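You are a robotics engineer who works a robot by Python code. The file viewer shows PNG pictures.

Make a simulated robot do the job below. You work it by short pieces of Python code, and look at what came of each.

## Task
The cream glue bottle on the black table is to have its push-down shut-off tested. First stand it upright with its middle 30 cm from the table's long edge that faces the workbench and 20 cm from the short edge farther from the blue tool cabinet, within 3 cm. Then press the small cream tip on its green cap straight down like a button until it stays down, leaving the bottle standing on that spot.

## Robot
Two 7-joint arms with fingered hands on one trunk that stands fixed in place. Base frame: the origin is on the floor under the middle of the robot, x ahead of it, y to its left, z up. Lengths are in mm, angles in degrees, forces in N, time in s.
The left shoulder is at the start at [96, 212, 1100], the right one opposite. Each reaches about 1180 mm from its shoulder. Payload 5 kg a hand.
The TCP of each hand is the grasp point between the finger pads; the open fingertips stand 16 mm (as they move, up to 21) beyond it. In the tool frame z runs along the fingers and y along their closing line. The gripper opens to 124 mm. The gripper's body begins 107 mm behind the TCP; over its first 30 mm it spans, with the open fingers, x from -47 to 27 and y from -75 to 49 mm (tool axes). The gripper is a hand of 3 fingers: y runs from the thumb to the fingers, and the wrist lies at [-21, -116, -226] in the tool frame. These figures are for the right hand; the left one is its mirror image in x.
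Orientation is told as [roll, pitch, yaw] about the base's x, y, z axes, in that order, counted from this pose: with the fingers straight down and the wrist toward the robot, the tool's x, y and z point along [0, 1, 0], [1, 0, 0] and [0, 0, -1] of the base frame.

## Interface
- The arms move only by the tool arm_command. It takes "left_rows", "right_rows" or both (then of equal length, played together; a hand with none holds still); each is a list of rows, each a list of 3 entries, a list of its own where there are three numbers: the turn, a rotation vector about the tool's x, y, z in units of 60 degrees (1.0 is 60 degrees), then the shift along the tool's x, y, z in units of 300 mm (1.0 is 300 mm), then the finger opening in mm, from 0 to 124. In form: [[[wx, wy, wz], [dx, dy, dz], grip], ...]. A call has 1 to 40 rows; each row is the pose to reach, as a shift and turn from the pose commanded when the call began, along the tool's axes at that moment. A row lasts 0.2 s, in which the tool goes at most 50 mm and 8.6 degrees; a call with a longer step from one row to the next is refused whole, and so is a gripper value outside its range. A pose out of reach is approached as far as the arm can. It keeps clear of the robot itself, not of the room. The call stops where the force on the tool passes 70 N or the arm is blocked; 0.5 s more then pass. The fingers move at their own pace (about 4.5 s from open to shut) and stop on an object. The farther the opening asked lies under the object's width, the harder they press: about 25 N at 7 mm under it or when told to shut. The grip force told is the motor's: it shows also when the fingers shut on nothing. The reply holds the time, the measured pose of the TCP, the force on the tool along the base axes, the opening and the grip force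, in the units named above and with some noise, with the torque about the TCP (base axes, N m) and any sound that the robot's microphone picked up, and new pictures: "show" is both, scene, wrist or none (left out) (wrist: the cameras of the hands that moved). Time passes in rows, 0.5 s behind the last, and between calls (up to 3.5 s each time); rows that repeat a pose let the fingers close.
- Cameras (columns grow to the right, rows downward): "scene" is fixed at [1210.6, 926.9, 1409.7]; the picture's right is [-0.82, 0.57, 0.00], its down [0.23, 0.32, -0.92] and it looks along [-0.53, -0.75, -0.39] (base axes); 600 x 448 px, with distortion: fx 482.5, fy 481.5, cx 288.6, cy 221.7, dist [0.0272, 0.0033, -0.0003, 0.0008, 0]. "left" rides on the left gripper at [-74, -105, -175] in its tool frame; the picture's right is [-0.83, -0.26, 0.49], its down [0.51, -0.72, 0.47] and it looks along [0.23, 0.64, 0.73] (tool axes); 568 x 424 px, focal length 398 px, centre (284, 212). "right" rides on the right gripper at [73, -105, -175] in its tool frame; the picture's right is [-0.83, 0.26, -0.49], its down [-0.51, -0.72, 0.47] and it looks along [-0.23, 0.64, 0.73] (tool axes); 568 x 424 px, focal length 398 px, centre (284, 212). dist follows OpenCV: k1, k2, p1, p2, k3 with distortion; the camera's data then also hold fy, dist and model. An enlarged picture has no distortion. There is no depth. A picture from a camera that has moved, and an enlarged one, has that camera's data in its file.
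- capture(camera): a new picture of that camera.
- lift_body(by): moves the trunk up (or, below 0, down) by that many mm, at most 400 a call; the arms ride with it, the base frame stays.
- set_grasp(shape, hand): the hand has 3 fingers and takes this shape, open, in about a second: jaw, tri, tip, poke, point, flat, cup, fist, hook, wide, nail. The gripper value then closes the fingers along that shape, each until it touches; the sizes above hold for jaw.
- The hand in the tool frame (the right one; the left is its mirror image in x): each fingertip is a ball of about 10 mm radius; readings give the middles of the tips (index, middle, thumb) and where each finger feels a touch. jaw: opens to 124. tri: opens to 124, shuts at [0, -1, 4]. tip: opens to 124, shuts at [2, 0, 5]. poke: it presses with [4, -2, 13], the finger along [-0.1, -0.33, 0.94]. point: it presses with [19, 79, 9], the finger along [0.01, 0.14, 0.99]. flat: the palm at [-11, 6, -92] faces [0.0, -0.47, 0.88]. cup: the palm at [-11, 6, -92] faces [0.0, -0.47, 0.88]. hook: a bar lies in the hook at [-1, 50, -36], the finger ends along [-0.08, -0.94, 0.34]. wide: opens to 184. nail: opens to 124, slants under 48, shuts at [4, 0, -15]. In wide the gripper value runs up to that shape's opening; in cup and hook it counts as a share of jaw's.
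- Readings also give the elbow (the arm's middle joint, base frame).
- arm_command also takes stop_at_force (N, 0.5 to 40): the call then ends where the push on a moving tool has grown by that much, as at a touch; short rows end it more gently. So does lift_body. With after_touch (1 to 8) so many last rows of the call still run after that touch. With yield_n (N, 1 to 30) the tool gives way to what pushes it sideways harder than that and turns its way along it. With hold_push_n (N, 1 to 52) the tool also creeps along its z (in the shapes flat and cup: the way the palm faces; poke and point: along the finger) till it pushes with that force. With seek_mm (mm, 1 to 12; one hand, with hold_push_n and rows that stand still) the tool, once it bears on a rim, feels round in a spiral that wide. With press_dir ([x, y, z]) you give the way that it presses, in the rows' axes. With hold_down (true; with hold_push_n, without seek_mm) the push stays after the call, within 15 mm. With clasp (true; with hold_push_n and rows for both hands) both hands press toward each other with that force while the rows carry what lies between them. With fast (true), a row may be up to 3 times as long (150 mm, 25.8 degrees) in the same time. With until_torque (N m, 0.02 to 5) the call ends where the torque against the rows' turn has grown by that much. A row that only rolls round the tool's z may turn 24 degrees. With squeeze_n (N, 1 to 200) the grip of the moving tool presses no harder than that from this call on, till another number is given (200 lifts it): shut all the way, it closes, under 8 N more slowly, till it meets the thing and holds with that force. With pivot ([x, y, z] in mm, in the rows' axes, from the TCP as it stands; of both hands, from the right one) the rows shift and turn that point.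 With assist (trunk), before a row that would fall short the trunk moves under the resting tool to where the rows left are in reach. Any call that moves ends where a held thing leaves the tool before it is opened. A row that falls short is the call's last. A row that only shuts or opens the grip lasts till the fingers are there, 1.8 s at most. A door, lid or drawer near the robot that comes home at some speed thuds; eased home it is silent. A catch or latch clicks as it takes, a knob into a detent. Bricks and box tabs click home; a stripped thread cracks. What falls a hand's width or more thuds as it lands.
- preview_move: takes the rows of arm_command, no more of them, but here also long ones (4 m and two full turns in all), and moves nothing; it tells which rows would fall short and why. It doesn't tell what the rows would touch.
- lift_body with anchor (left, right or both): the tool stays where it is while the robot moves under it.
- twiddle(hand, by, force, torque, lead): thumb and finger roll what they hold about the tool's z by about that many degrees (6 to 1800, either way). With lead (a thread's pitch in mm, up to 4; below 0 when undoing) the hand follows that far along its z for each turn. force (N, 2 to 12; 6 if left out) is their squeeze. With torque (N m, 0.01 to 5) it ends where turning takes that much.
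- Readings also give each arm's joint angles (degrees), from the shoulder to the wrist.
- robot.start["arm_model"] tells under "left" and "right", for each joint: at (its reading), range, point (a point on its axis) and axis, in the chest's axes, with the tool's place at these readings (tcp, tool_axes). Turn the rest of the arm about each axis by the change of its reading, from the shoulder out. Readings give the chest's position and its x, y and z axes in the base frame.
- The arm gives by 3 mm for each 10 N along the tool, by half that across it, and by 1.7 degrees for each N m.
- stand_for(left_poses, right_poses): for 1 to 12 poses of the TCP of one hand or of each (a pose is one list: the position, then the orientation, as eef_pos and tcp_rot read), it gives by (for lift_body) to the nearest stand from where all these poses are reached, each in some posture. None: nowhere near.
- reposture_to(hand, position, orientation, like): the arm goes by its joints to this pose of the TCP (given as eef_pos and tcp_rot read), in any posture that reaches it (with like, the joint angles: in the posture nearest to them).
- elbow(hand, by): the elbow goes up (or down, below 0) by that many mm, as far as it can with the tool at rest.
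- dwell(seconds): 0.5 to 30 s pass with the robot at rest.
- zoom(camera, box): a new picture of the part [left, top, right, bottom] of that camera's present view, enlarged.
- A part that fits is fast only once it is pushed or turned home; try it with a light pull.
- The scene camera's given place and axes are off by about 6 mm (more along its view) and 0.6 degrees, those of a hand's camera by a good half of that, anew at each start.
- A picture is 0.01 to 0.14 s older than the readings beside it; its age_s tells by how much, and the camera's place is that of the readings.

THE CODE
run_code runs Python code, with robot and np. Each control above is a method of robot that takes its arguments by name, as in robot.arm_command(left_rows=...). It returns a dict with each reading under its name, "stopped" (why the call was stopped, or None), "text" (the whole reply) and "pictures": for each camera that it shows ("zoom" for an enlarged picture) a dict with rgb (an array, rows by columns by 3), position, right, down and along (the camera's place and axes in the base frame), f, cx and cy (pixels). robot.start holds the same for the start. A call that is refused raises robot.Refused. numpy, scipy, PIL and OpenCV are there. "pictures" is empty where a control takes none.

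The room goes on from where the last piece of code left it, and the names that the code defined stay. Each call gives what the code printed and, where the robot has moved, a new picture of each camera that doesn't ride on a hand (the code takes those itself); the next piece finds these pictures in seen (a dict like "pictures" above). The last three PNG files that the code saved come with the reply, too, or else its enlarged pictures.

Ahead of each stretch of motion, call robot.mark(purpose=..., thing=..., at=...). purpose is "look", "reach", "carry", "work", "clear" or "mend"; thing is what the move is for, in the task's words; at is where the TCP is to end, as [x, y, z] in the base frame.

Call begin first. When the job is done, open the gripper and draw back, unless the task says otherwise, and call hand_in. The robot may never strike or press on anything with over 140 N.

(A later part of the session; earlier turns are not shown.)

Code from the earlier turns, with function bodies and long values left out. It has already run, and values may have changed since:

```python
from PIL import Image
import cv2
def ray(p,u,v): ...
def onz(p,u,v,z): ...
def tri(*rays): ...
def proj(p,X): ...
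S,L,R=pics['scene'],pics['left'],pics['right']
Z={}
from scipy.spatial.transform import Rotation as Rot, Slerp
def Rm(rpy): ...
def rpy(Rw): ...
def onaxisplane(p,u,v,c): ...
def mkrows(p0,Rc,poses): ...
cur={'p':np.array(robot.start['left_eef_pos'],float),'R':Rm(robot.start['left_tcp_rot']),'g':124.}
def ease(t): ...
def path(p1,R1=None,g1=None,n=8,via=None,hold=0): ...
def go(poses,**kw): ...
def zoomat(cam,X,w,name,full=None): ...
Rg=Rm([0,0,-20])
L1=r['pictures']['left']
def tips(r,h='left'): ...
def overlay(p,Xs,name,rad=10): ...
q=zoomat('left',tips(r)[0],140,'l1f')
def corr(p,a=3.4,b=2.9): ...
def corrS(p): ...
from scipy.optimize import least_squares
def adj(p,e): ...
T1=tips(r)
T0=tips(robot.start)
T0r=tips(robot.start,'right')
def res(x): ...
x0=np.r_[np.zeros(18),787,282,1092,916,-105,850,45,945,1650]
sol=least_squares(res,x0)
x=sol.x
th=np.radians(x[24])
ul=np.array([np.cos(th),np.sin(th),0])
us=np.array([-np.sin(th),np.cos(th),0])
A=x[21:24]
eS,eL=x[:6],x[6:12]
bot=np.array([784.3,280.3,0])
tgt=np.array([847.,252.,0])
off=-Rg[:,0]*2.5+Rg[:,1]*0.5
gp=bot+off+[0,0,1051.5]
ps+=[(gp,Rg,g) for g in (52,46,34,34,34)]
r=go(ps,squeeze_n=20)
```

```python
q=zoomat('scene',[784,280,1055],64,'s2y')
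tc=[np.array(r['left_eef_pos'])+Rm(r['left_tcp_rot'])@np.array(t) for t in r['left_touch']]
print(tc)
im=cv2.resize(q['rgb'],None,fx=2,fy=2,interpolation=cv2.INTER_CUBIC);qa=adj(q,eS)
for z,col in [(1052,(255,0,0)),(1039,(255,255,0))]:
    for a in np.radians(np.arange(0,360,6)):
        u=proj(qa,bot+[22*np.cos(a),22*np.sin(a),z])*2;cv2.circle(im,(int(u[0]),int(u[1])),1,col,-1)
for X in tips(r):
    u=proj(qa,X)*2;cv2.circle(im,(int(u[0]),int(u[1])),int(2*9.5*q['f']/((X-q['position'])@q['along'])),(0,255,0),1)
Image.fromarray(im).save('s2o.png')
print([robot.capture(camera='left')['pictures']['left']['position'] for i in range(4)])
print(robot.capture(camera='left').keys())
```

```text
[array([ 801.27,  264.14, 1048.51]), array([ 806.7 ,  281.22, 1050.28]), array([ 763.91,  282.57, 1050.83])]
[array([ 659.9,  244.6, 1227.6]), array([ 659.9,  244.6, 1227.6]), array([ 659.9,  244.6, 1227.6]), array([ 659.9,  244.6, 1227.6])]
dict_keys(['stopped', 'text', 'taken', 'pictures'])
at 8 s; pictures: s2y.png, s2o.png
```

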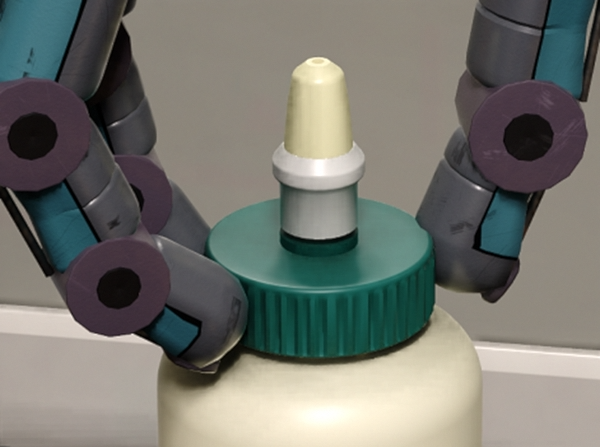

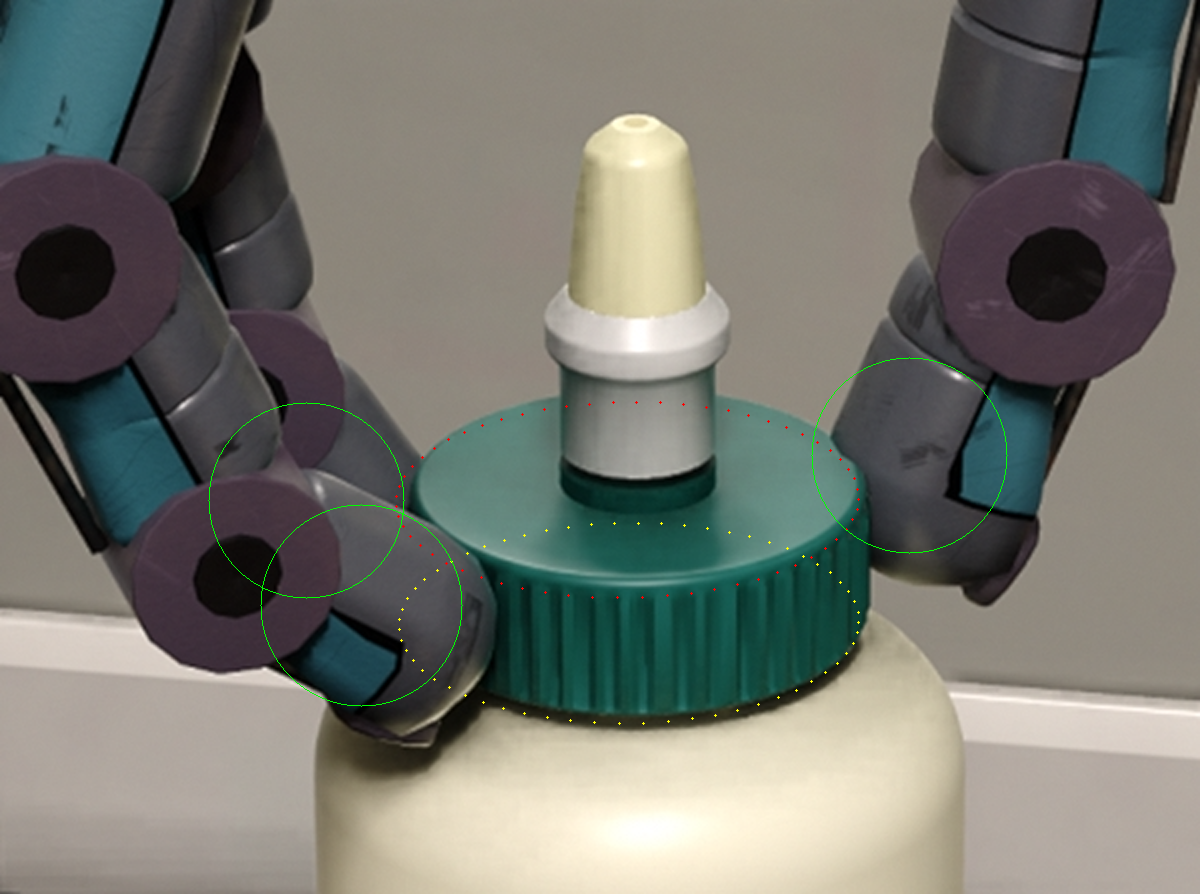

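```python
pp=tgt+off+[0,0,1051.5]
robot.mark(purpose='carry',thing='cream glue bottle',at=pp.tolist())
cur['g']=26.
ps=[(gp,Rg,26)]+path(pp+[0,0,12],Rg,26,n=11,via=[gp+[0,0,32],pp+[0,0,26]])
r=go(ps,squeeze_n=20)
zoomat('scene',[847,252,965],200,'s3z');zoomat('scene',[847,252,1067],64,'s3y');
```

```text
stopped: None
time: 10.4
left_eef_pos: [848.0, 248.7, 1064.5]
left_tcp_rot: [0.1, -0.1, -19.9]
left_contact_force: [-0.1, -0.6, -5.4]
left_wrist_torque: [-0.02, -0.01, -0.03]
left_grip_width: 33.4
left_grasp_force: 20.4
left_shape: jaw
left_fingertips: [[-9.5, 28.0, 4.6], [16.3, 26.7, 5.1], [-0.2, -28.5, 2.8]]
left_touch: [[-5.6, 21.0, 4.7], [12.5, 21.1, 4.3], [0.6, -20.1, 3.0]]
left_joint angles: [116.5, 47.1, -53.0, 93.6, 71.2, -86.0, 20.0]
left_elbow: [441.6, 545.1, 1065.4]
left joints allow a turn about the tool's z of: [120.0, -160.0]
trunk travel left (down, up): [-290.0, 274.0]
chest position: [80.5, 0.1, 1111.7]
chest axes: [[0.8141, -0.0001, -0.5807], [0.0, 1.0, -0.0001], [0.5807, 0.0001, 0.8141]]
at 10 s; pictures: scene, s3z.png, s3y.png
```

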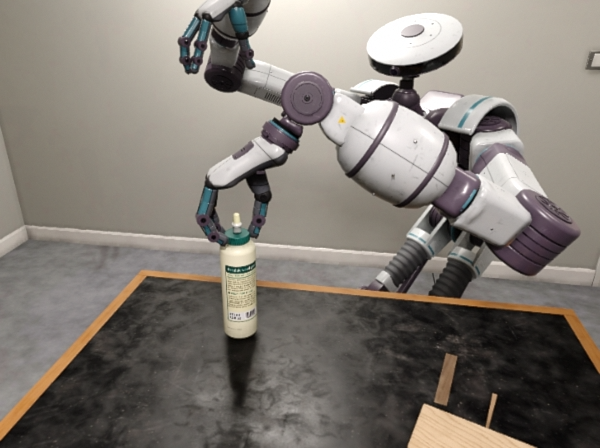

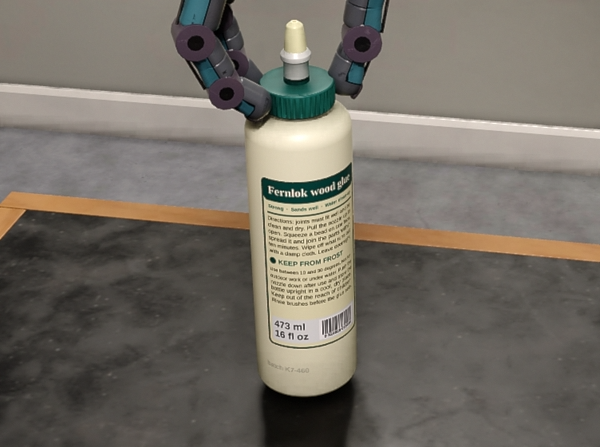

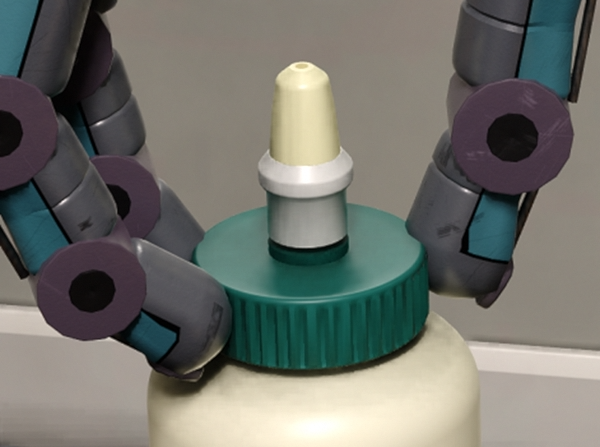

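```python
qa=adj(Z['s3z'],eS)
print('top',onaxisplane(qa,294,21,tgt),'base',onaxisplane(qa,261,372,tgt),onaxisplane(qa,356,369,tgt))
r=go(path(pp+[0,0,-2],Rg,26,n=6,hold=2),stop_at_force=5)
zoomat('scene',[847,252,965],200,'s4z');
```

```text
top (-0.1, 1100.8) base (-31.3, 863.5) (28.5, 860.6)
stopped: stopped in row 7 (left hand): the force on the tool changed by as much as was asked; the commanded pose now lies on the row's line, as far along as the tool got
time: 12.3
left_eef_pos: [847.3, 249.0, 1053.0]
left_tcp_rot: [0.1, -0.1, -19.9]
left_contact_force: [0.3, -0.3, -3.1]
left_wrist_torque: [0.0, 0.01, -0.01]
left_grip_width: 33.4
left_grasp_force: 20.0
left_shape: jaw
left_fingertips: [[-9.5, 28.0, 4.6], [15.8, 27.8, 5.0], [-0.2, -28.5, 2.8]]
left_touch: [[-4.6, 21.7, 4.8], [13.2, 20.8, 3.8], [0.5, -20.0, 3.6]]
left_joint angles: [115.5, 47.4, -52.9, 94.0, 70.8, -85.3, 19.9]
left_elbow: [439.4, 545.7, 1060.8]
left joints allow a turn about the tool's z of: [120.0, -170.0]
trunk travel left (down, up): [-289.0, 274.0]
chest position: [80.5, -0.0, 1111.7]
chest axes: [[0.8141, 0.0, -0.5807], [0.0, 1.0, 0.0], [0.5807, 0.0, 0.8141]]
stopped in row 7 (left hand): the force on the tool changed by as much as was asked; the commanded pose now lies on the row's line, as far along as the tool got
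at 12 s; pictures: scene, s4z.png
```

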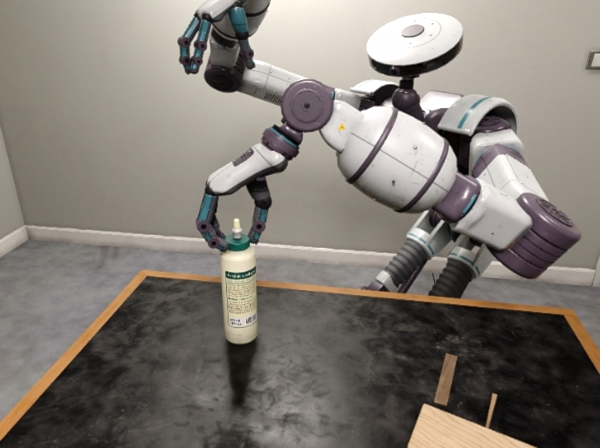

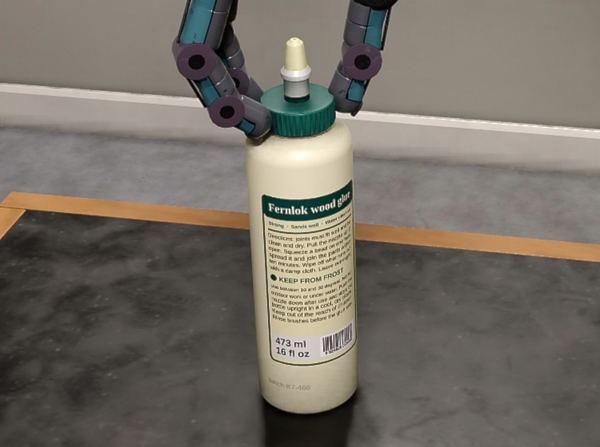

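```python
cur['p']=np.array([pp[0],pp[1],1052.5])
fdir=np.array([0.1,-0.33,0.94]);fdir/=np.linalg.norm(fdir)
ax=np.cross(fdir,[0,0,1]);Q=Rot.from_rotvec(ax/np.linalg.norm(ax)*np.arccos(fdir[2])).as_matrix()
Rp=Rg@Q;print(rpy(Rp),Rp@fdir)
pk=np.array([-4,-2,13.])
hov=tgt+[0,0,1122]-Rp@pk
robot.mark(purpose='clear',thing='cream glue bottle',at=hov.tolist())
p_=cur['p']+[0,0,-0.7]
ps=[(p_,Rg,36),(p_,Rg,56)]
sv=dict(cur);cur.update(p=p_,g=56.);ps+=path(hov,Rp,68,n=8);cur.update(sv)
r=go(ps)
zoomat('left',[847,252,1085],140,'l5z');zoomat('scene',[847,252,1095],140,'s5z');
```

```text
[ -6.07 -19.24 -18.97] [ 0. -0. -1.]
stopped: None
time: 15.6
left_eef_pos: [847.8, 256.8, 1134.1]
left_tcp_rot: [-5.9, -19.4, -18.8]
left_contact_force: [-0.6, 0.1, 0.3]
left_wrist_torque: [-0.06, 0.01, -0.02]
left_grip_width: 67.1
left_grasp_force: 0.0
left_shape: jaw
left_fingertips: [[-9.0, 42.9, 5.0], [16.4, 42.7, 4.9], [0.2, -43.8, 3.8]]
left_joint angles: [111.8, 53.2, -44.5, 100.6, 70.8, -70.7, 22.9]
left_elbow: [400.2, 579.2, 1050.2]
left joints allow a turn about the tool's z of: [180.0, -160.0]
trunk travel left (down, up): [-289.0, 274.0]
chest position: [79.8, 0.1, 1112.2]
chest axes: [[0.8145, 0.0, -0.5801], [0.0, 1.0, -0.0001], [0.5801, 0.0001, 0.8145]]
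at 16 s; pictures: scene, l5z.png, s5z.png
```

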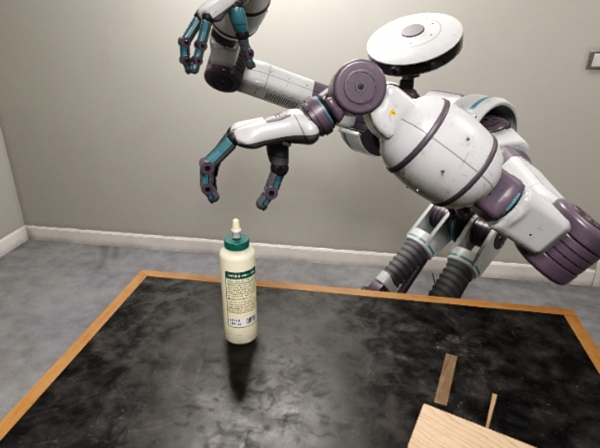

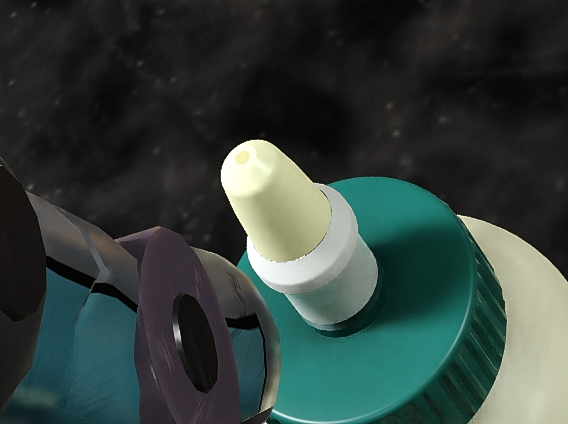

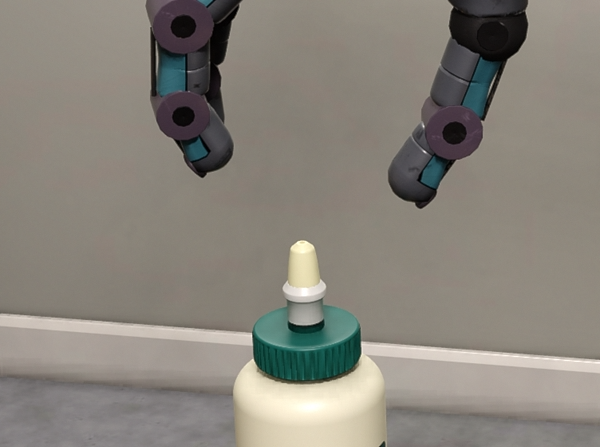

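```python
print('tip',tri(ray(adj(Z['l5z'],eL),243,157),ray(adj(Z['s5z'],eS),302,242)))
robot.mark(purpose='reach',thing='small cream tip on the green cap',at=(tgt+[0,0,1091]-Rp@pk).tolist())
r=robot.set_grasp(shape='poke',hand='left')
print('\n'.join(l for l in r['text'].split('\n') if not l.startswith('right')))
print(tips(r))
zoomat('left',[847,252,1105],160,'l6z');zoomat('scene',[847,252,1105],100,'s6z');zoomat('scene',[847,252,1067],60,'before');
```

```text
tip (array([ 848.86,  251.79, 1090.38]), [0.2079679634996111, 0.20796796349970237])
time: 17.2
left_eef_pos: [847.3, 256.9, 1134.5]
left_tcp_rot: [-5.8, -19.6, -18.8]
left_contact_force: [0.0, -0.1, 0.1]
left_wrist_torque: [-0.03, -0.02, -0.02]
left_grip_width: 0.0
left_grasp_force: 0.1
left_shape: poke
left_fingertips: [[-3.8, 6.1, 6.5], [13.7, -4.7, -54.4], [-16.8, -2.1, -42.6]]
left_joint angles: [111.7, 53.2, -44.5, 100.7, 70.8, -70.7, 22.8]
left_elbow: [400.2, 579.2, 1050.2]
trunk travel left (down, up): [-289.0, 274.0]
chest position: [79.5, 0.1, 1112.3]
chest axes: [[0.8147, 0.0, -0.5799], [0.0, 1.0, -0.0001], [0.5799, 0.0001, 0.8147]]
[array([ 853.24,  250.19, 1130.82]), array([ 832.53,  282.13, 1182.6 ]), array([ 827.43,  250.56, 1175.32])]
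at 17 s; pictures: scene, l6z.png, s6z.png, before.png
```

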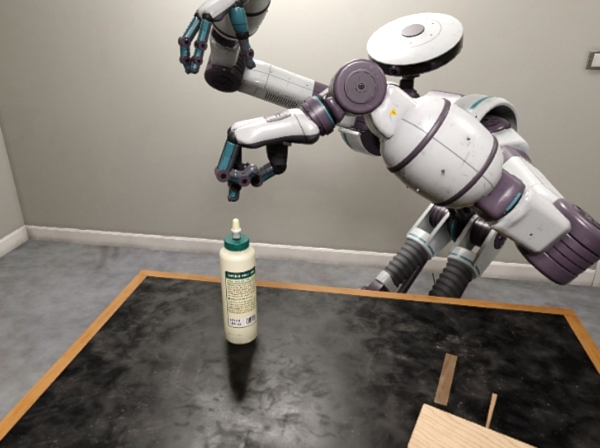

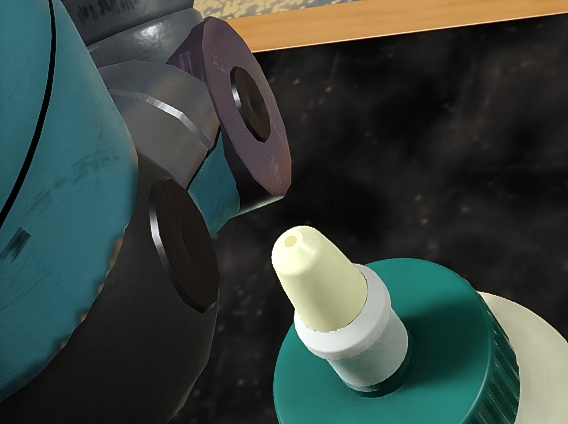

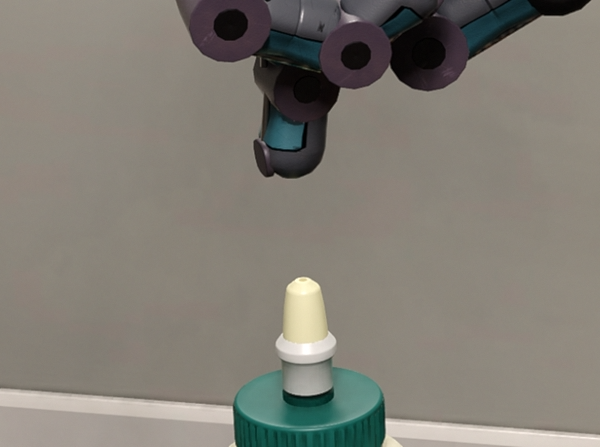

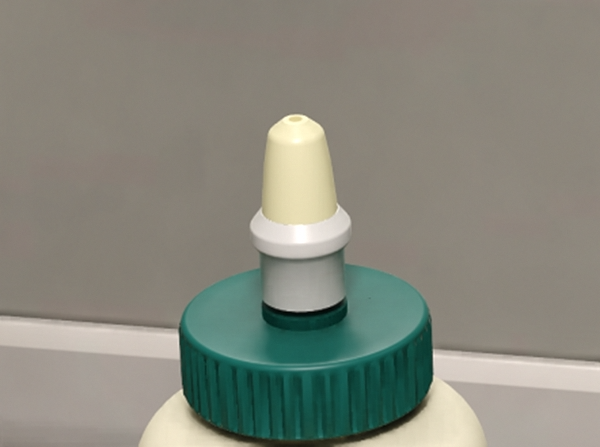

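```python
tipP=np.array([848.9,251.8,1090.6])
def ov(name,r,zc=1110,w=70):
    q=zoomat('scene',[849,252,zc],w,name);qa=adj(q,eS)
    im=cv2.resize(q['rgb'],None,fx=2,fy=2,interpolation=cv2.INTER_CUBIC)
    im=(255*(im/255.)**0.7).astype(np.uint8)
    for z in range(1050,1151,5):
        u=proj(qa,[tipP[0],tipP[1],z])*2;cv2.circle(im,(int(u[0]),int(u[1])),2 if z%10==0 else 1,(255,0,0),-1)
    X=tips(r)[0];u=proj(qa,X)*2;cv2.circle(im,(int(u[0]),int(u[1])),int(2*9.5*q['f']/((X-q['position'])@q['along'])),(0,255,0),1)
    X=np.array(r['left_eef_pos'])+Rm(r['left_tcp_rot'])@pk;u=proj(qa,X)*2;cv2.circle(im,(int(u[0]),int(u[1])),3,(255,255,0),-1)
    Image.fromarray(im).save(name+'.png')
ov('o6',r)
Image.fromarray(robot.capture(camera='left')['pictures']['left']['rgb']).save('l6.png')
```

```text
at 17 s; pictures: o6.png, l6.png
```

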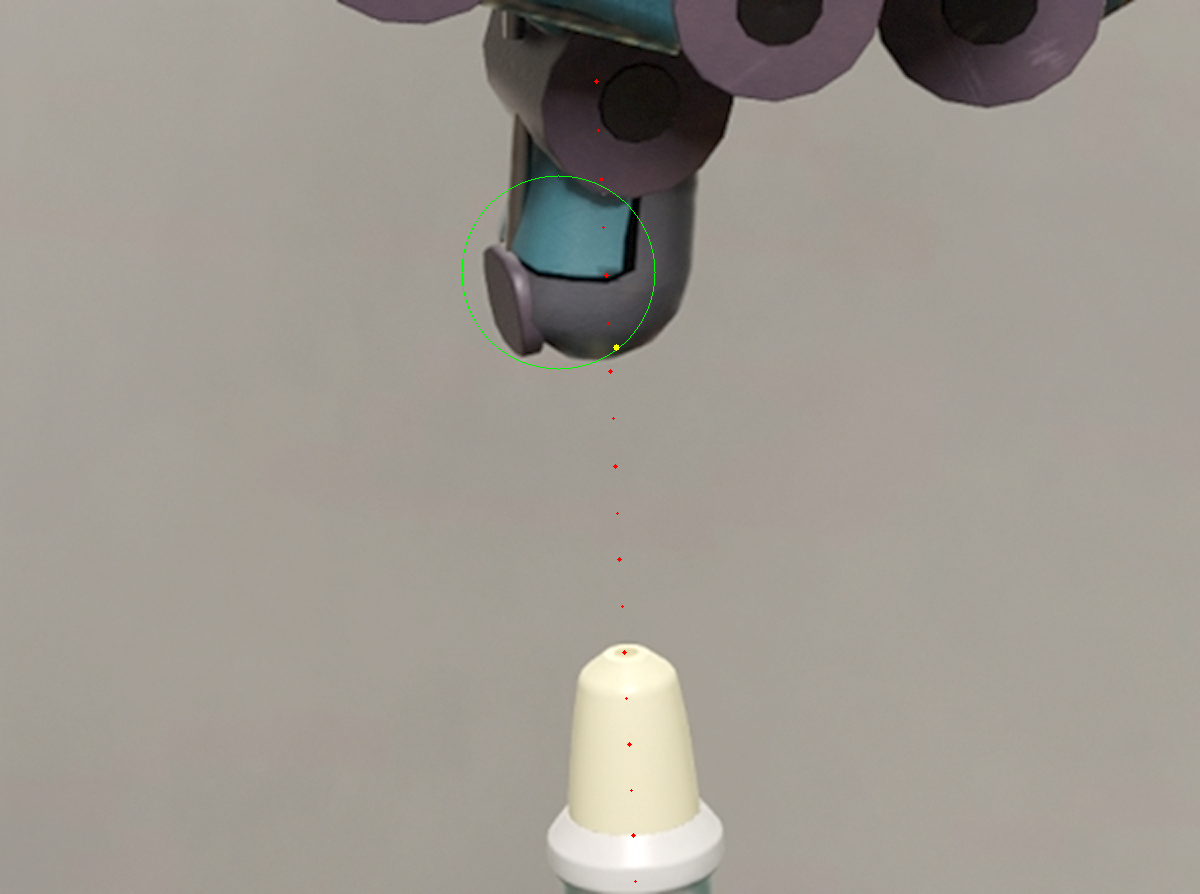

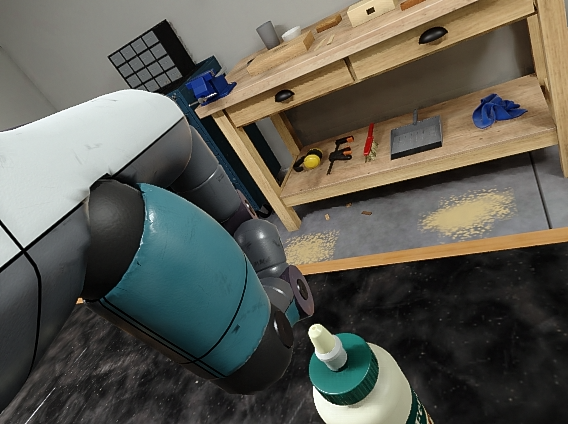

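```python
cur['g']=0.
fw=Rg[:,1]
p1=cur['p']-fw*1.2+[0,0,-26]
r=go(path(p1,Rp,0,n=5),stop_at_force=3)
print(cur['p'],tips(r)[0])
ov('o7',r,zc=1090);zoomat('left',[849,252,1085],120,'l7z');
```

```text
stopped: None
time: 18.8
left_eef_pos: [845.0, 257.0, 1108.1]
left_tcp_rot: [-5.8, -19.4, -18.8]
left_contact_force: [-0.6, 0.3, 0.2]
left_wrist_torque: [0.02, 0.01, -0.02]
left_grip_width: 0.0
left_grasp_force: 0.0
left_shape: poke
left_fingertips: [[-5.3, 1.2, 4.5], [12.3, -4.6, -56.6], [-8.3, -3.9, -49.7]]
left_joint angles: [109.0, 54.2, -44.5, 102.2, 69.8, -68.7, 23.3]
left_elbow: [392.7, 583.2, 1039.7]
left joints allow a turn about the tool's z of: [180.0, -160.0]
trunk travel left (down, up): [-289.0, 274.0]
chest position: [79.5, -0.0, 1112.3]
chest axes: [[0.8147, -0.0001, -0.5799], [0.0, 1.0, 0.0], [0.5799, 0.0, 0.8147]]
[ 845.5   258.2  1108.46] [ 845.46  250.79 1104.78]
at 19 s; pictures: scene, o7.png, l7z.png
```

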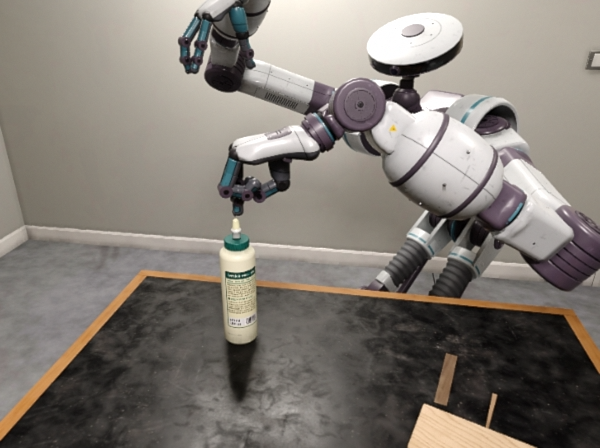

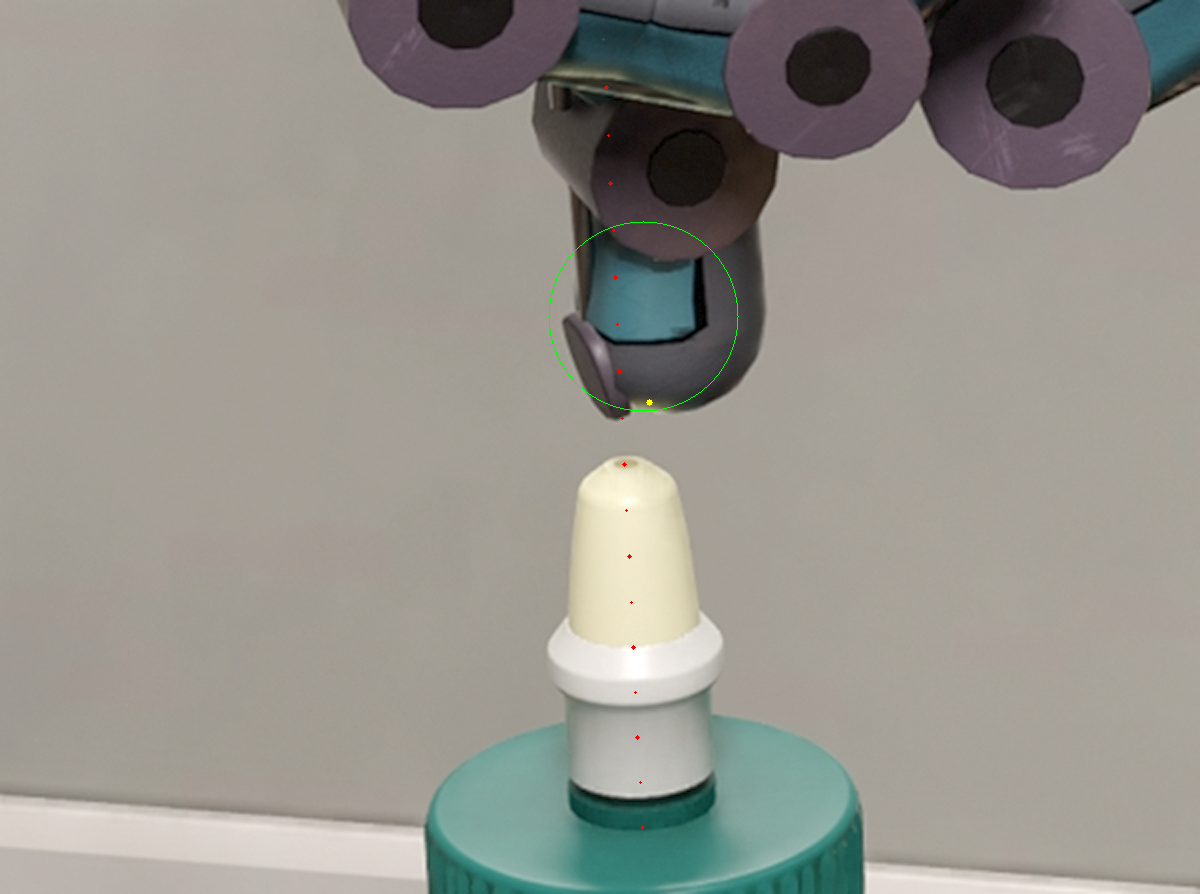

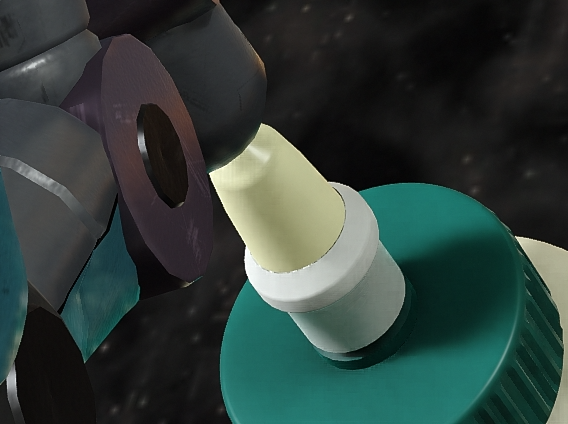

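```python
q=Z['l7z'];im=cv2.resize(q['rgb'][0:260,100:400],None,fx=4,fy=4,interpolation=cv2.INTER_CUBIC);im=(255*(im/255.)**0.55).astype(np.uint8)
qa=adj(q,eL);sa=adj(Z['o7'],eS)
F,e=tri(ray(qa,187,95),ray(sa,671/2,317/2));print('finger',F,e)
Tt,e=tri(ray(qa,238,143),ray(sa,626/2,464/2));print('tip',Tt,e,proj(qa,tipP))
u=(proj(qa,F)-[100,0])*4;cv2.circle(im,(int(u[0]),int(u[1])),int(4*9.4*q['f']/((F-q['position'])@q['along'])),(0,255,0),1)
for z in [1070,1080,1090.6,1105.5]:
    u=(proj(qa,[tipP[0],tipP[1],z])-[100,0])*4;cv2.circle(im,(int(u[0]),int(u[1])),4,(255,0,0),-1)
Image.fromarray(im).save('o8.png')
```

```text
finger [ 843.95  252.64 1105.52] [0.7775694068016074, 0.7775694068015504]
tip [ 849.21  251.31 1090.62] [0.9331135489100688, 0.9331135489097769] [236.19 154.84]
at 19 s; pictures: o8.png
```

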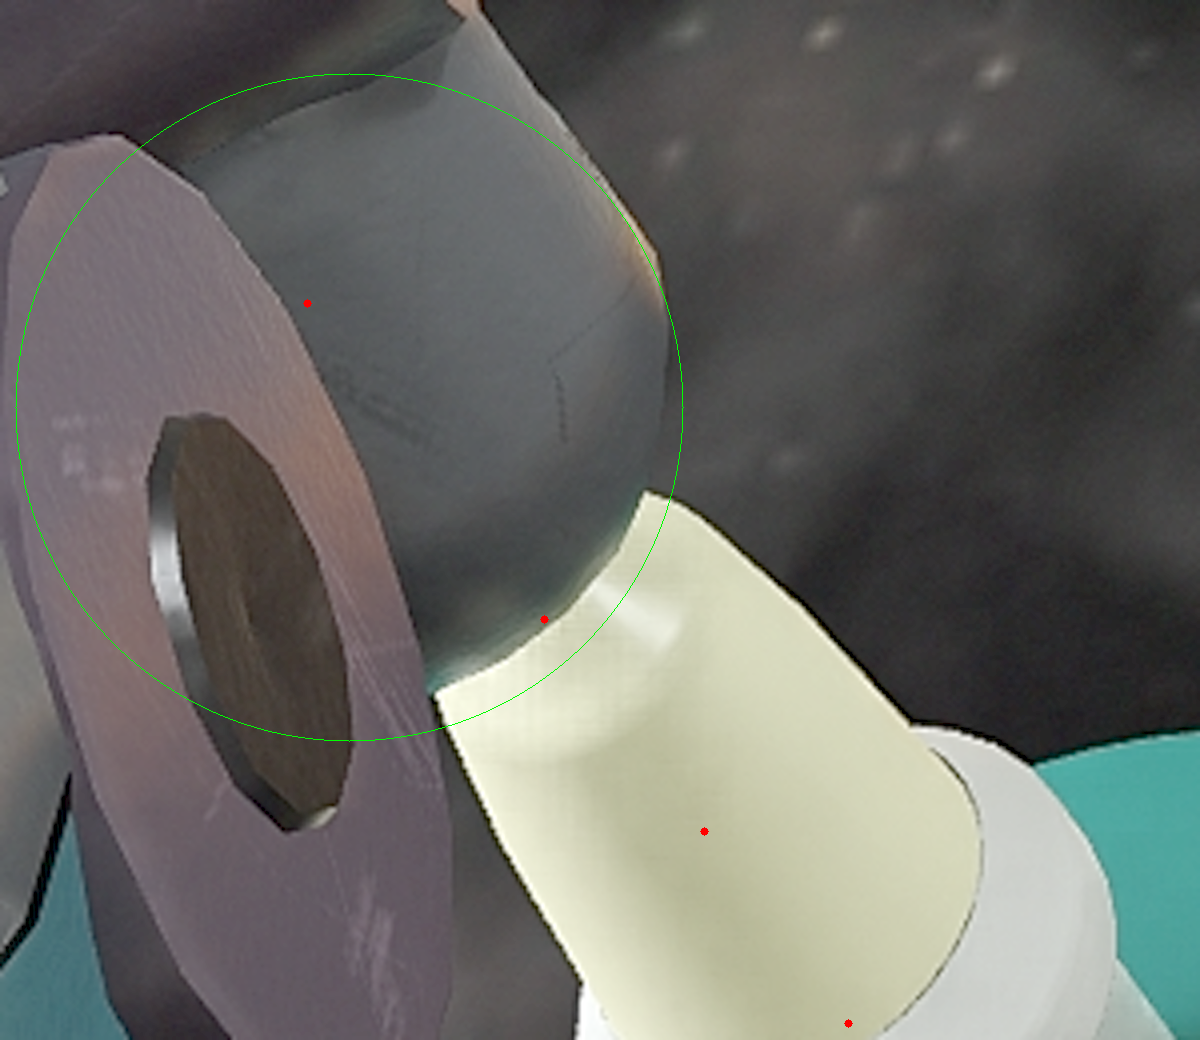

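```python
p2=cur['p']+[4.8,-1.0,-1.5]
robot.mark(purpose='work',thing='small cream tip on the green cap',at=(p2+[0,0,-9]).tolist())
ps=[(cur['p']+[3,-0.6,-0.5],Rp,0),(p2,Rp,0)]+[(p2+[0,0,-d],Rp,0) for d in (1.5,3,4,5)]
r=go(ps,stop_at_force=3)
print(cur['p'],tips(r)[0])
ov('o9',r,zc=1085);zoomat('left',[849,252,1085],120,'l9z');
```

```text
stopped: None
time: 20.4
left_eef_pos: [852.6, 255.4, 1103.1]
left_tcp_rot: [-5.8, -19.4, -18.8]
left_contact_force: [-0.6, -0.4, -0.4]
left_wrist_torque: [0.02, 0.01, 0.02]
left_grip_width: 0.0
left_grasp_force: 0.1
left_shape: poke
left_fingertips: [[-5.3, 1.2, 4.5], [12.3, -4.6, -56.6], [-8.3, -3.9, -49.7]]
left_joint angles: [108.6, 53.7, -44.6, 101.5, 69.3, -68.2, 23.0]
left_elbow: [392.2, 582.8, 1040.4]
left joints allow a turn about the tool's z of: [180.0, -160.0]
trunk travel left (down, up): [-289.0, 274.0]
chest position: [79.5, -0.0, 1112.3]
chest axes: [[0.8147, 0.0, -0.5799], [0.0, 1.0, 0.0], [0.5799, 0.0, 0.8147]]
[ 850.3   257.2  1101.96] [ 853.06  249.19 1099.78]
at 20 s; pictures: scene, o9.png, l9z.png
```

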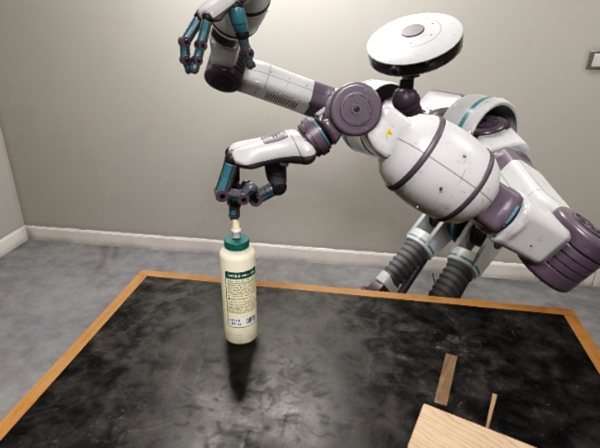

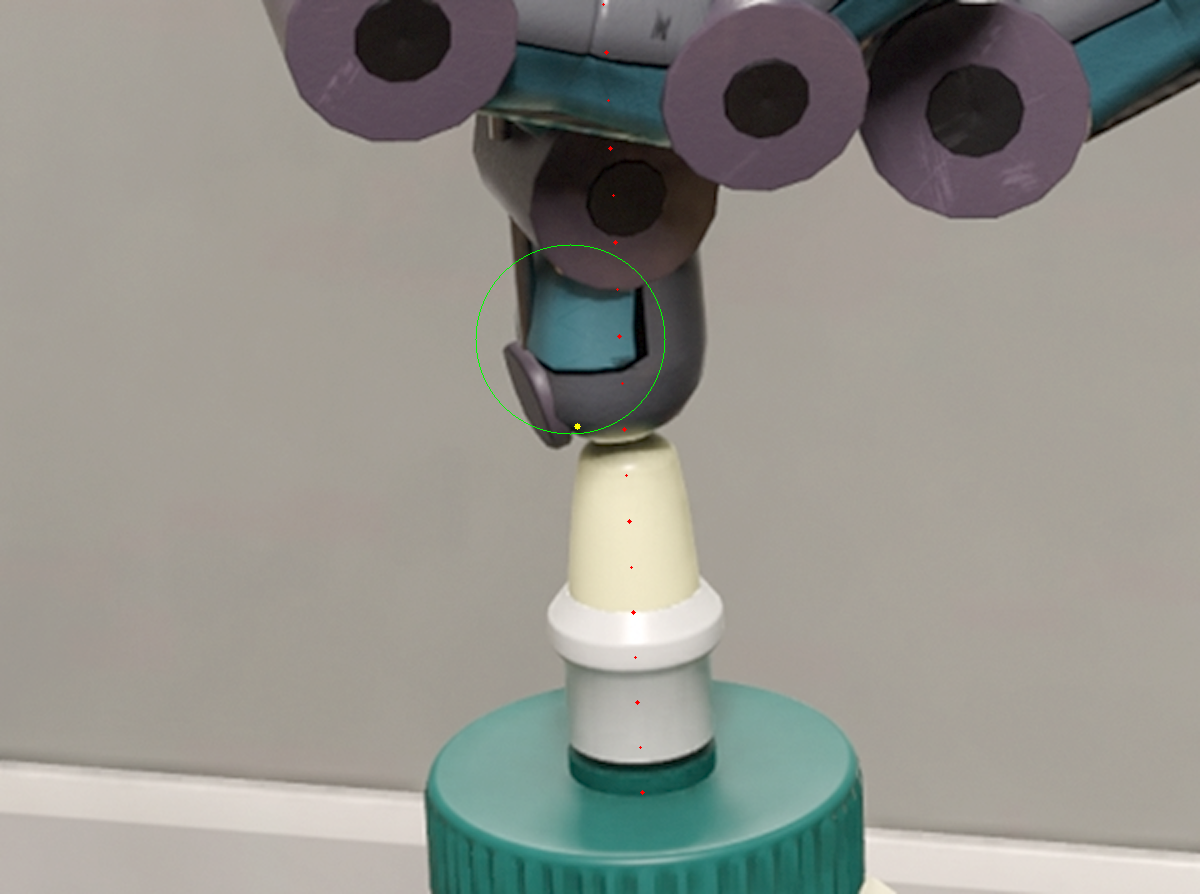

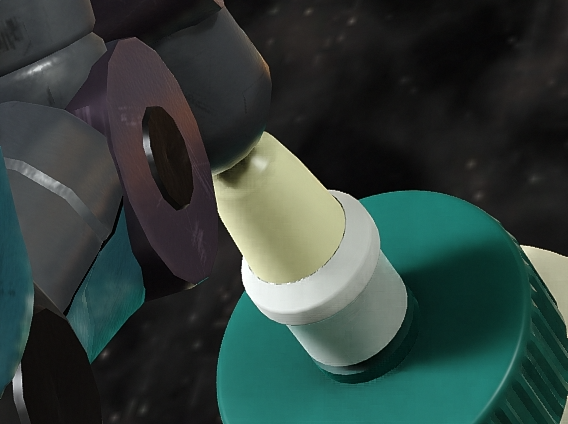

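```python
p3=cur['p'].copy()
r=go([(p3+[0,0,-d],Rp,0) for d in (1.5,3,4.5,6,7.5,9,10,11,11,11)],stop_at_force=20)
print(cur['p'],tips(r)[0])
ov('o10',r,zc=1085);zoomat('left',[849,252,1085],120,'l10z');zoomat('scene',[847,252,965],200,'s10z');
```

```text
stopped: None
time: 22.9
left_eef_pos: [850.2, 255.8, 1096.7]
left_tcp_rot: [-5.9, -19.7, -18.8]
left_contact_force: [0.7, -0.2, 9.0]
left_mean force: [1.15, -0.59, 9.16]
left_wrist_torque: [-0.06, 0.01, -0.02]
left_grip_width: 0.0
left_grasp_force: 0.1
left_shape: poke
left_fingertips: [[-5.8, -1.2, 2.3], [12.3, -4.6, -56.6], [-8.3, -3.9, -49.7]]
left_touch: [[-4.2, -2.8, 9.7], -, -]
left_joint angles: [107.6, 54.2, -44.4, 102.2, 69.0, -67.4, 23.2]
left_elbow: [389.4, 584.1, 1034.0]
left joints allow a turn about the tool's z of: [180.0, -170.0]
trunk travel left (down, up): [-289.0, 274.0]
chest position: [78.8, 0.5, 1113.6]
chest axes: [[0.8151, 0.0002, -0.5793], [0.0, 1.0, 0.0003], [0.5793, -0.0003, 0.8151]]
[ 850.3   257.2  1090.96] [ 847.73  250.3  1094.7 ]
at 23 s; pictures: scene, o10.png, l10z.png, s10z.png
```

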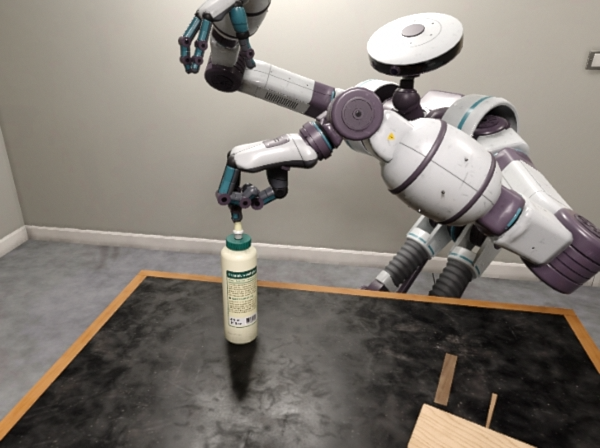

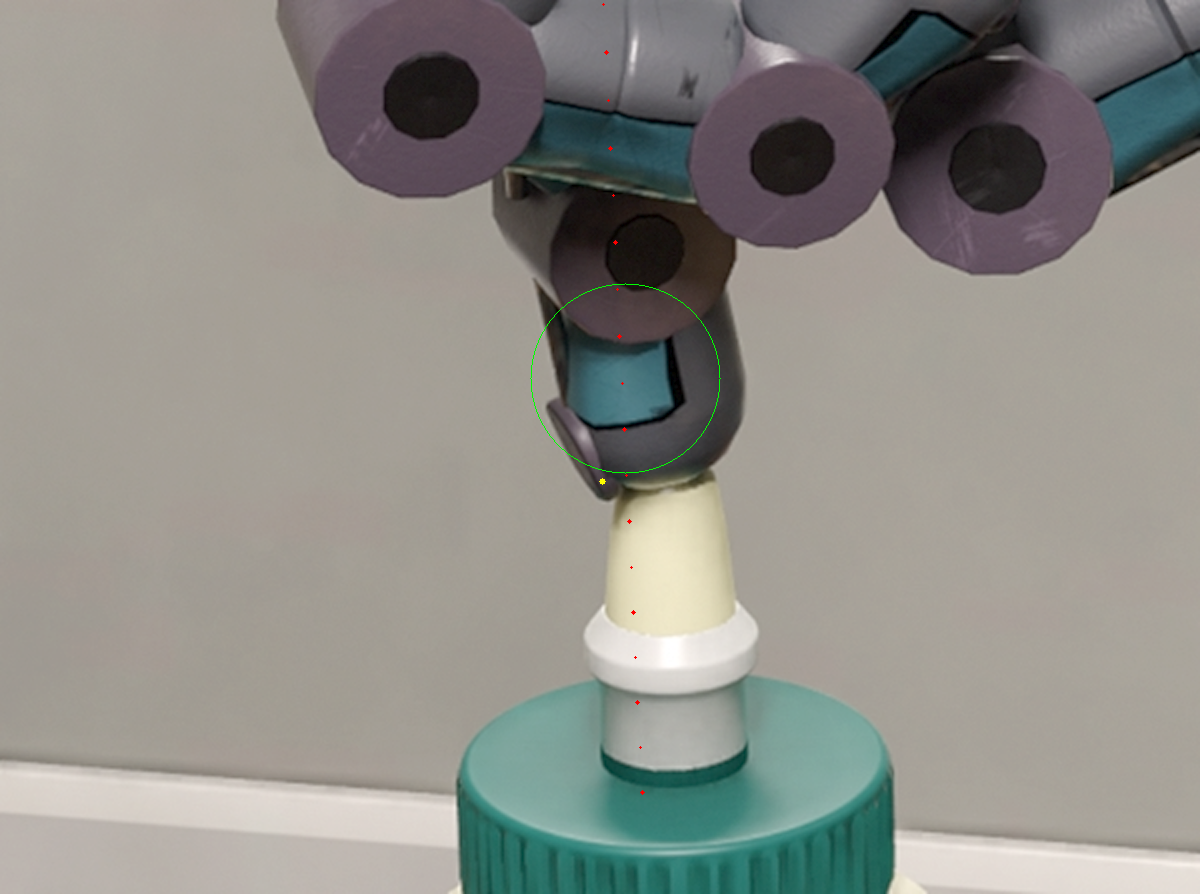

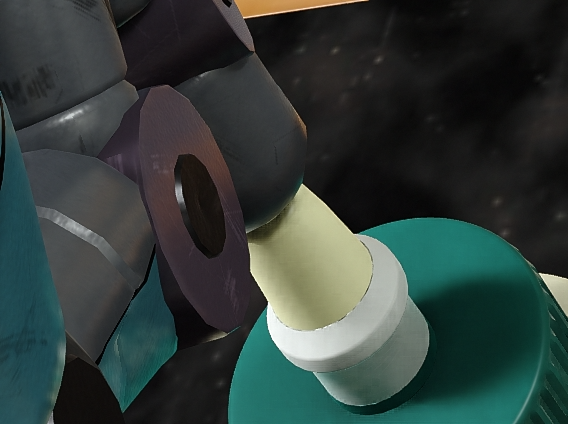

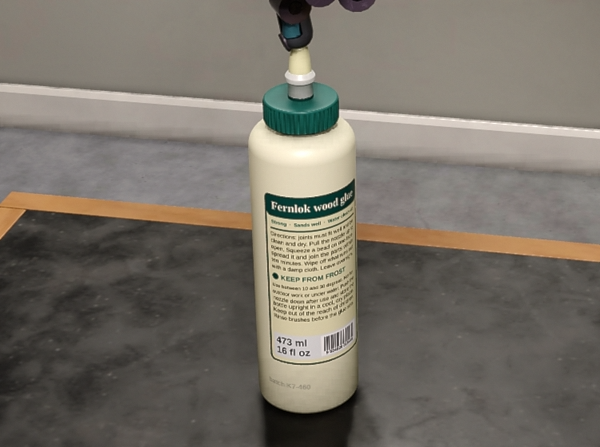

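```python
p4=cur['p'].copy()
r=go([(p4+fw*f+[0,0,-d],Rp,0) for f,d in ((1.2,0.5),(2.4,1.2),(3.3,2.2),(4.0,3.4),(4.5,4.6),(5,6),(5,6),(5,6))],stop_at_force=14)
print(cur['p'],tips(r)[0])
ov('o11',r,zc=1085);zoomat('left',[849,252,1085],120,'l11z');
```

```text
stopped: None
time: 24.9
left_eef_pos: [853.2, 253.7, 1096.8]
left_tcp_rot: [-6.0, -20.0, -18.7]
left_contact_force: [2.0, -1.0, 18.2]
left_mean force: [1.84, -0.16, 18.21]
left_wrist_torque: [-0.05, 0.12, 0.01]
left_grip_width: 0.0
left_grasp_force: 0.1
left_shape: poke
left_fingertips: [[-6.4, -7.0, 0.1], [12.3, -4.6, -56.6], [-8.3, -3.9, -49.7]]
left_touch: [[-4.7, -8.4, 5.5], -, -]
left_joint angles: [107.6, 53.8, -44.4, 101.7, 68.7, -67.2, 23.1]
left_elbow: [388.3, 583.5, 1033.1]
left joints allow a turn about the tool's z of: [180.0, -170.0]
trunk travel left (down, up): [-289.0, 274.0]
chest position: [78.0, -1.3, 1112.1]
chest axes: [[0.8156, 0.0003, -0.5786], [0.0, 1.0, 0.0006], [0.5786, -0.0004, 0.8156]]
[ 855.    255.49 1084.96] [ 844.74  249.83 1094.94]
at 25 s; pictures: scene, o11.png, l11z.png
```

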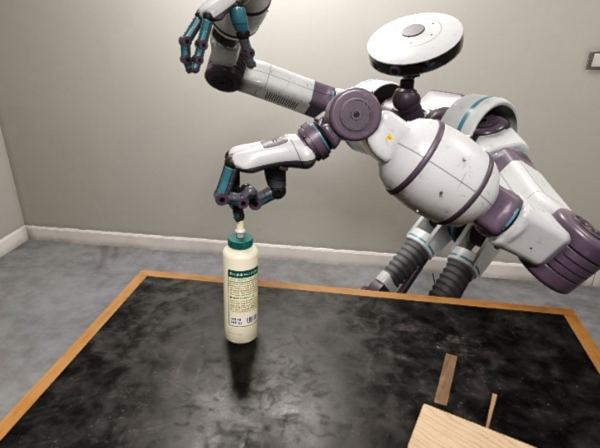

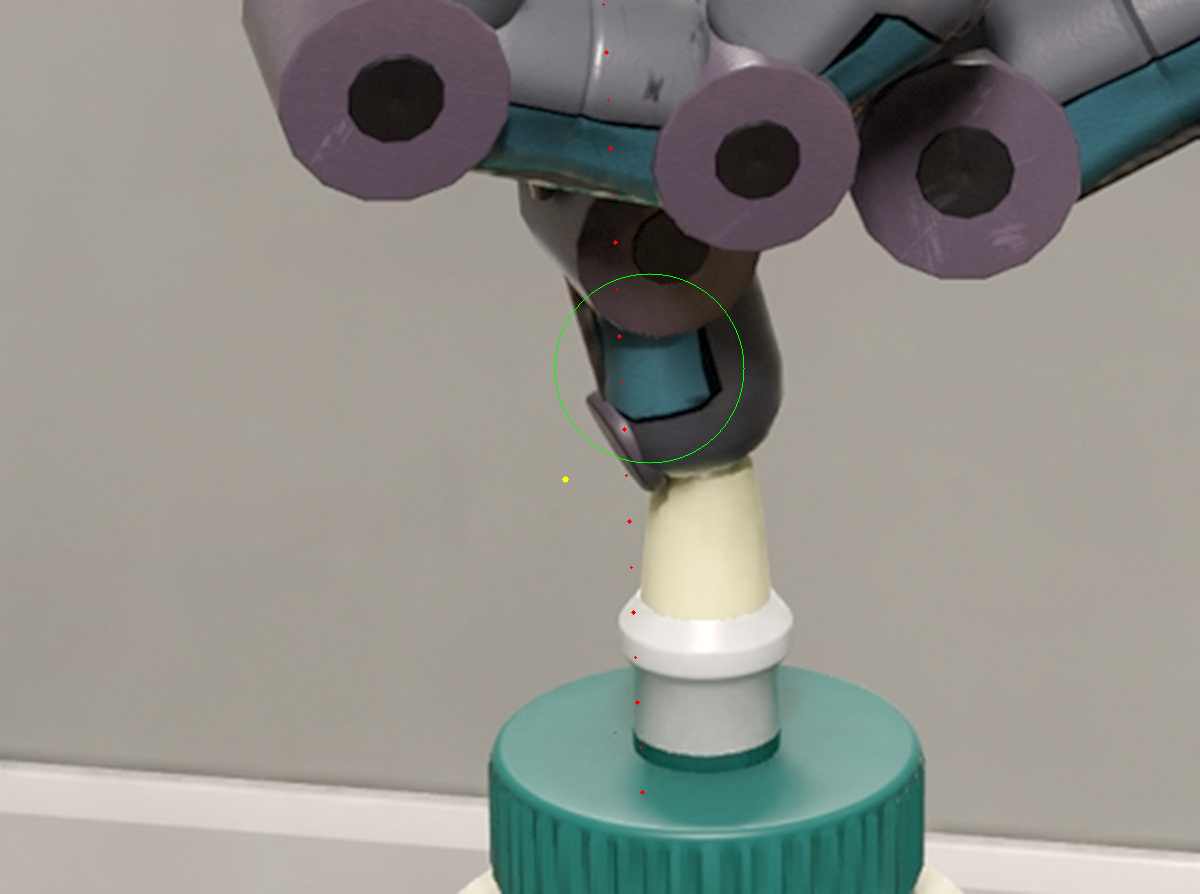

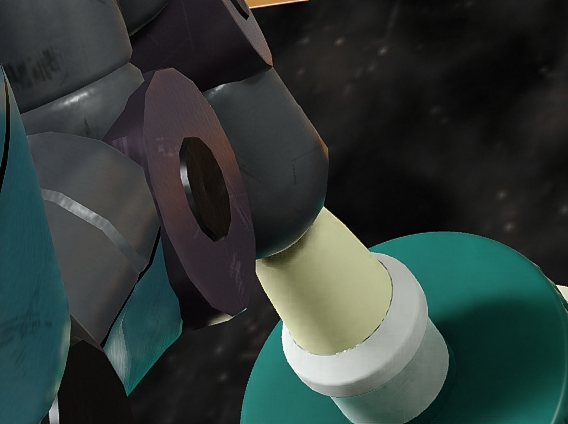

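```python
up=p3+[0,0,35]
robot.mark(purpose='clear',thing='small cream tip on the green cap',at=up.tolist())
ps=[(p4+fw*f+[0,0,-d],Rp,0) for f,d in ((4.5,4.5),(3.5,2.5),(2,0),(1,-2.5),(0.3,-5),(0,-8),(0,-12),(0,-19),(0,-30),(0,-41))]+[(up,Rp,0)]
r=go(ps)
q=zoomat('scene',[847,252,1067],60,'after');zoomat('left',[849,252,1080],120,'l12z')
Image.fromarray(np.hstack([Z['before']['rgb'],q['rgb']])).save('cmp.png')
```

```text
stopped: None
time: 27.8
left_eef_pos: [851.7, 256.0, 1137.6]
left_tcp_rot: [-5.8, -19.3, -18.8]
left_contact_force: [0.4, -1.1, -0.9]
left_wrist_torque: [0.02, 0.03, 0.03]
left_grip_width: 0.0
left_grasp_force: 0.1
left_shape: poke
left_fingertips: [[-3.6, 0.8, 4.5], [12.3, -4.6, -56.6], [-8.3, -3.9, -49.7]]
left_joint angles: [112.3, 52.5, -44.5, 99.8, 70.7, -71.1, 22.5]
left_elbow: [404.9, 576.0, 1053.0]
left joints allow a turn about the tool's z of: [170.0, -160.0]
trunk travel left (down, up): [-289.0, 274.0]
chest position: [79.9, 0.1, 1110.8]
chest axes: [[0.8141, 0.0, -0.5808], [0.0, 1.0, 0.0], [0.5808, 0.0, 0.8141]]
at 28 s; pictures: scene, after.png, l12z.png, cmp.png
```

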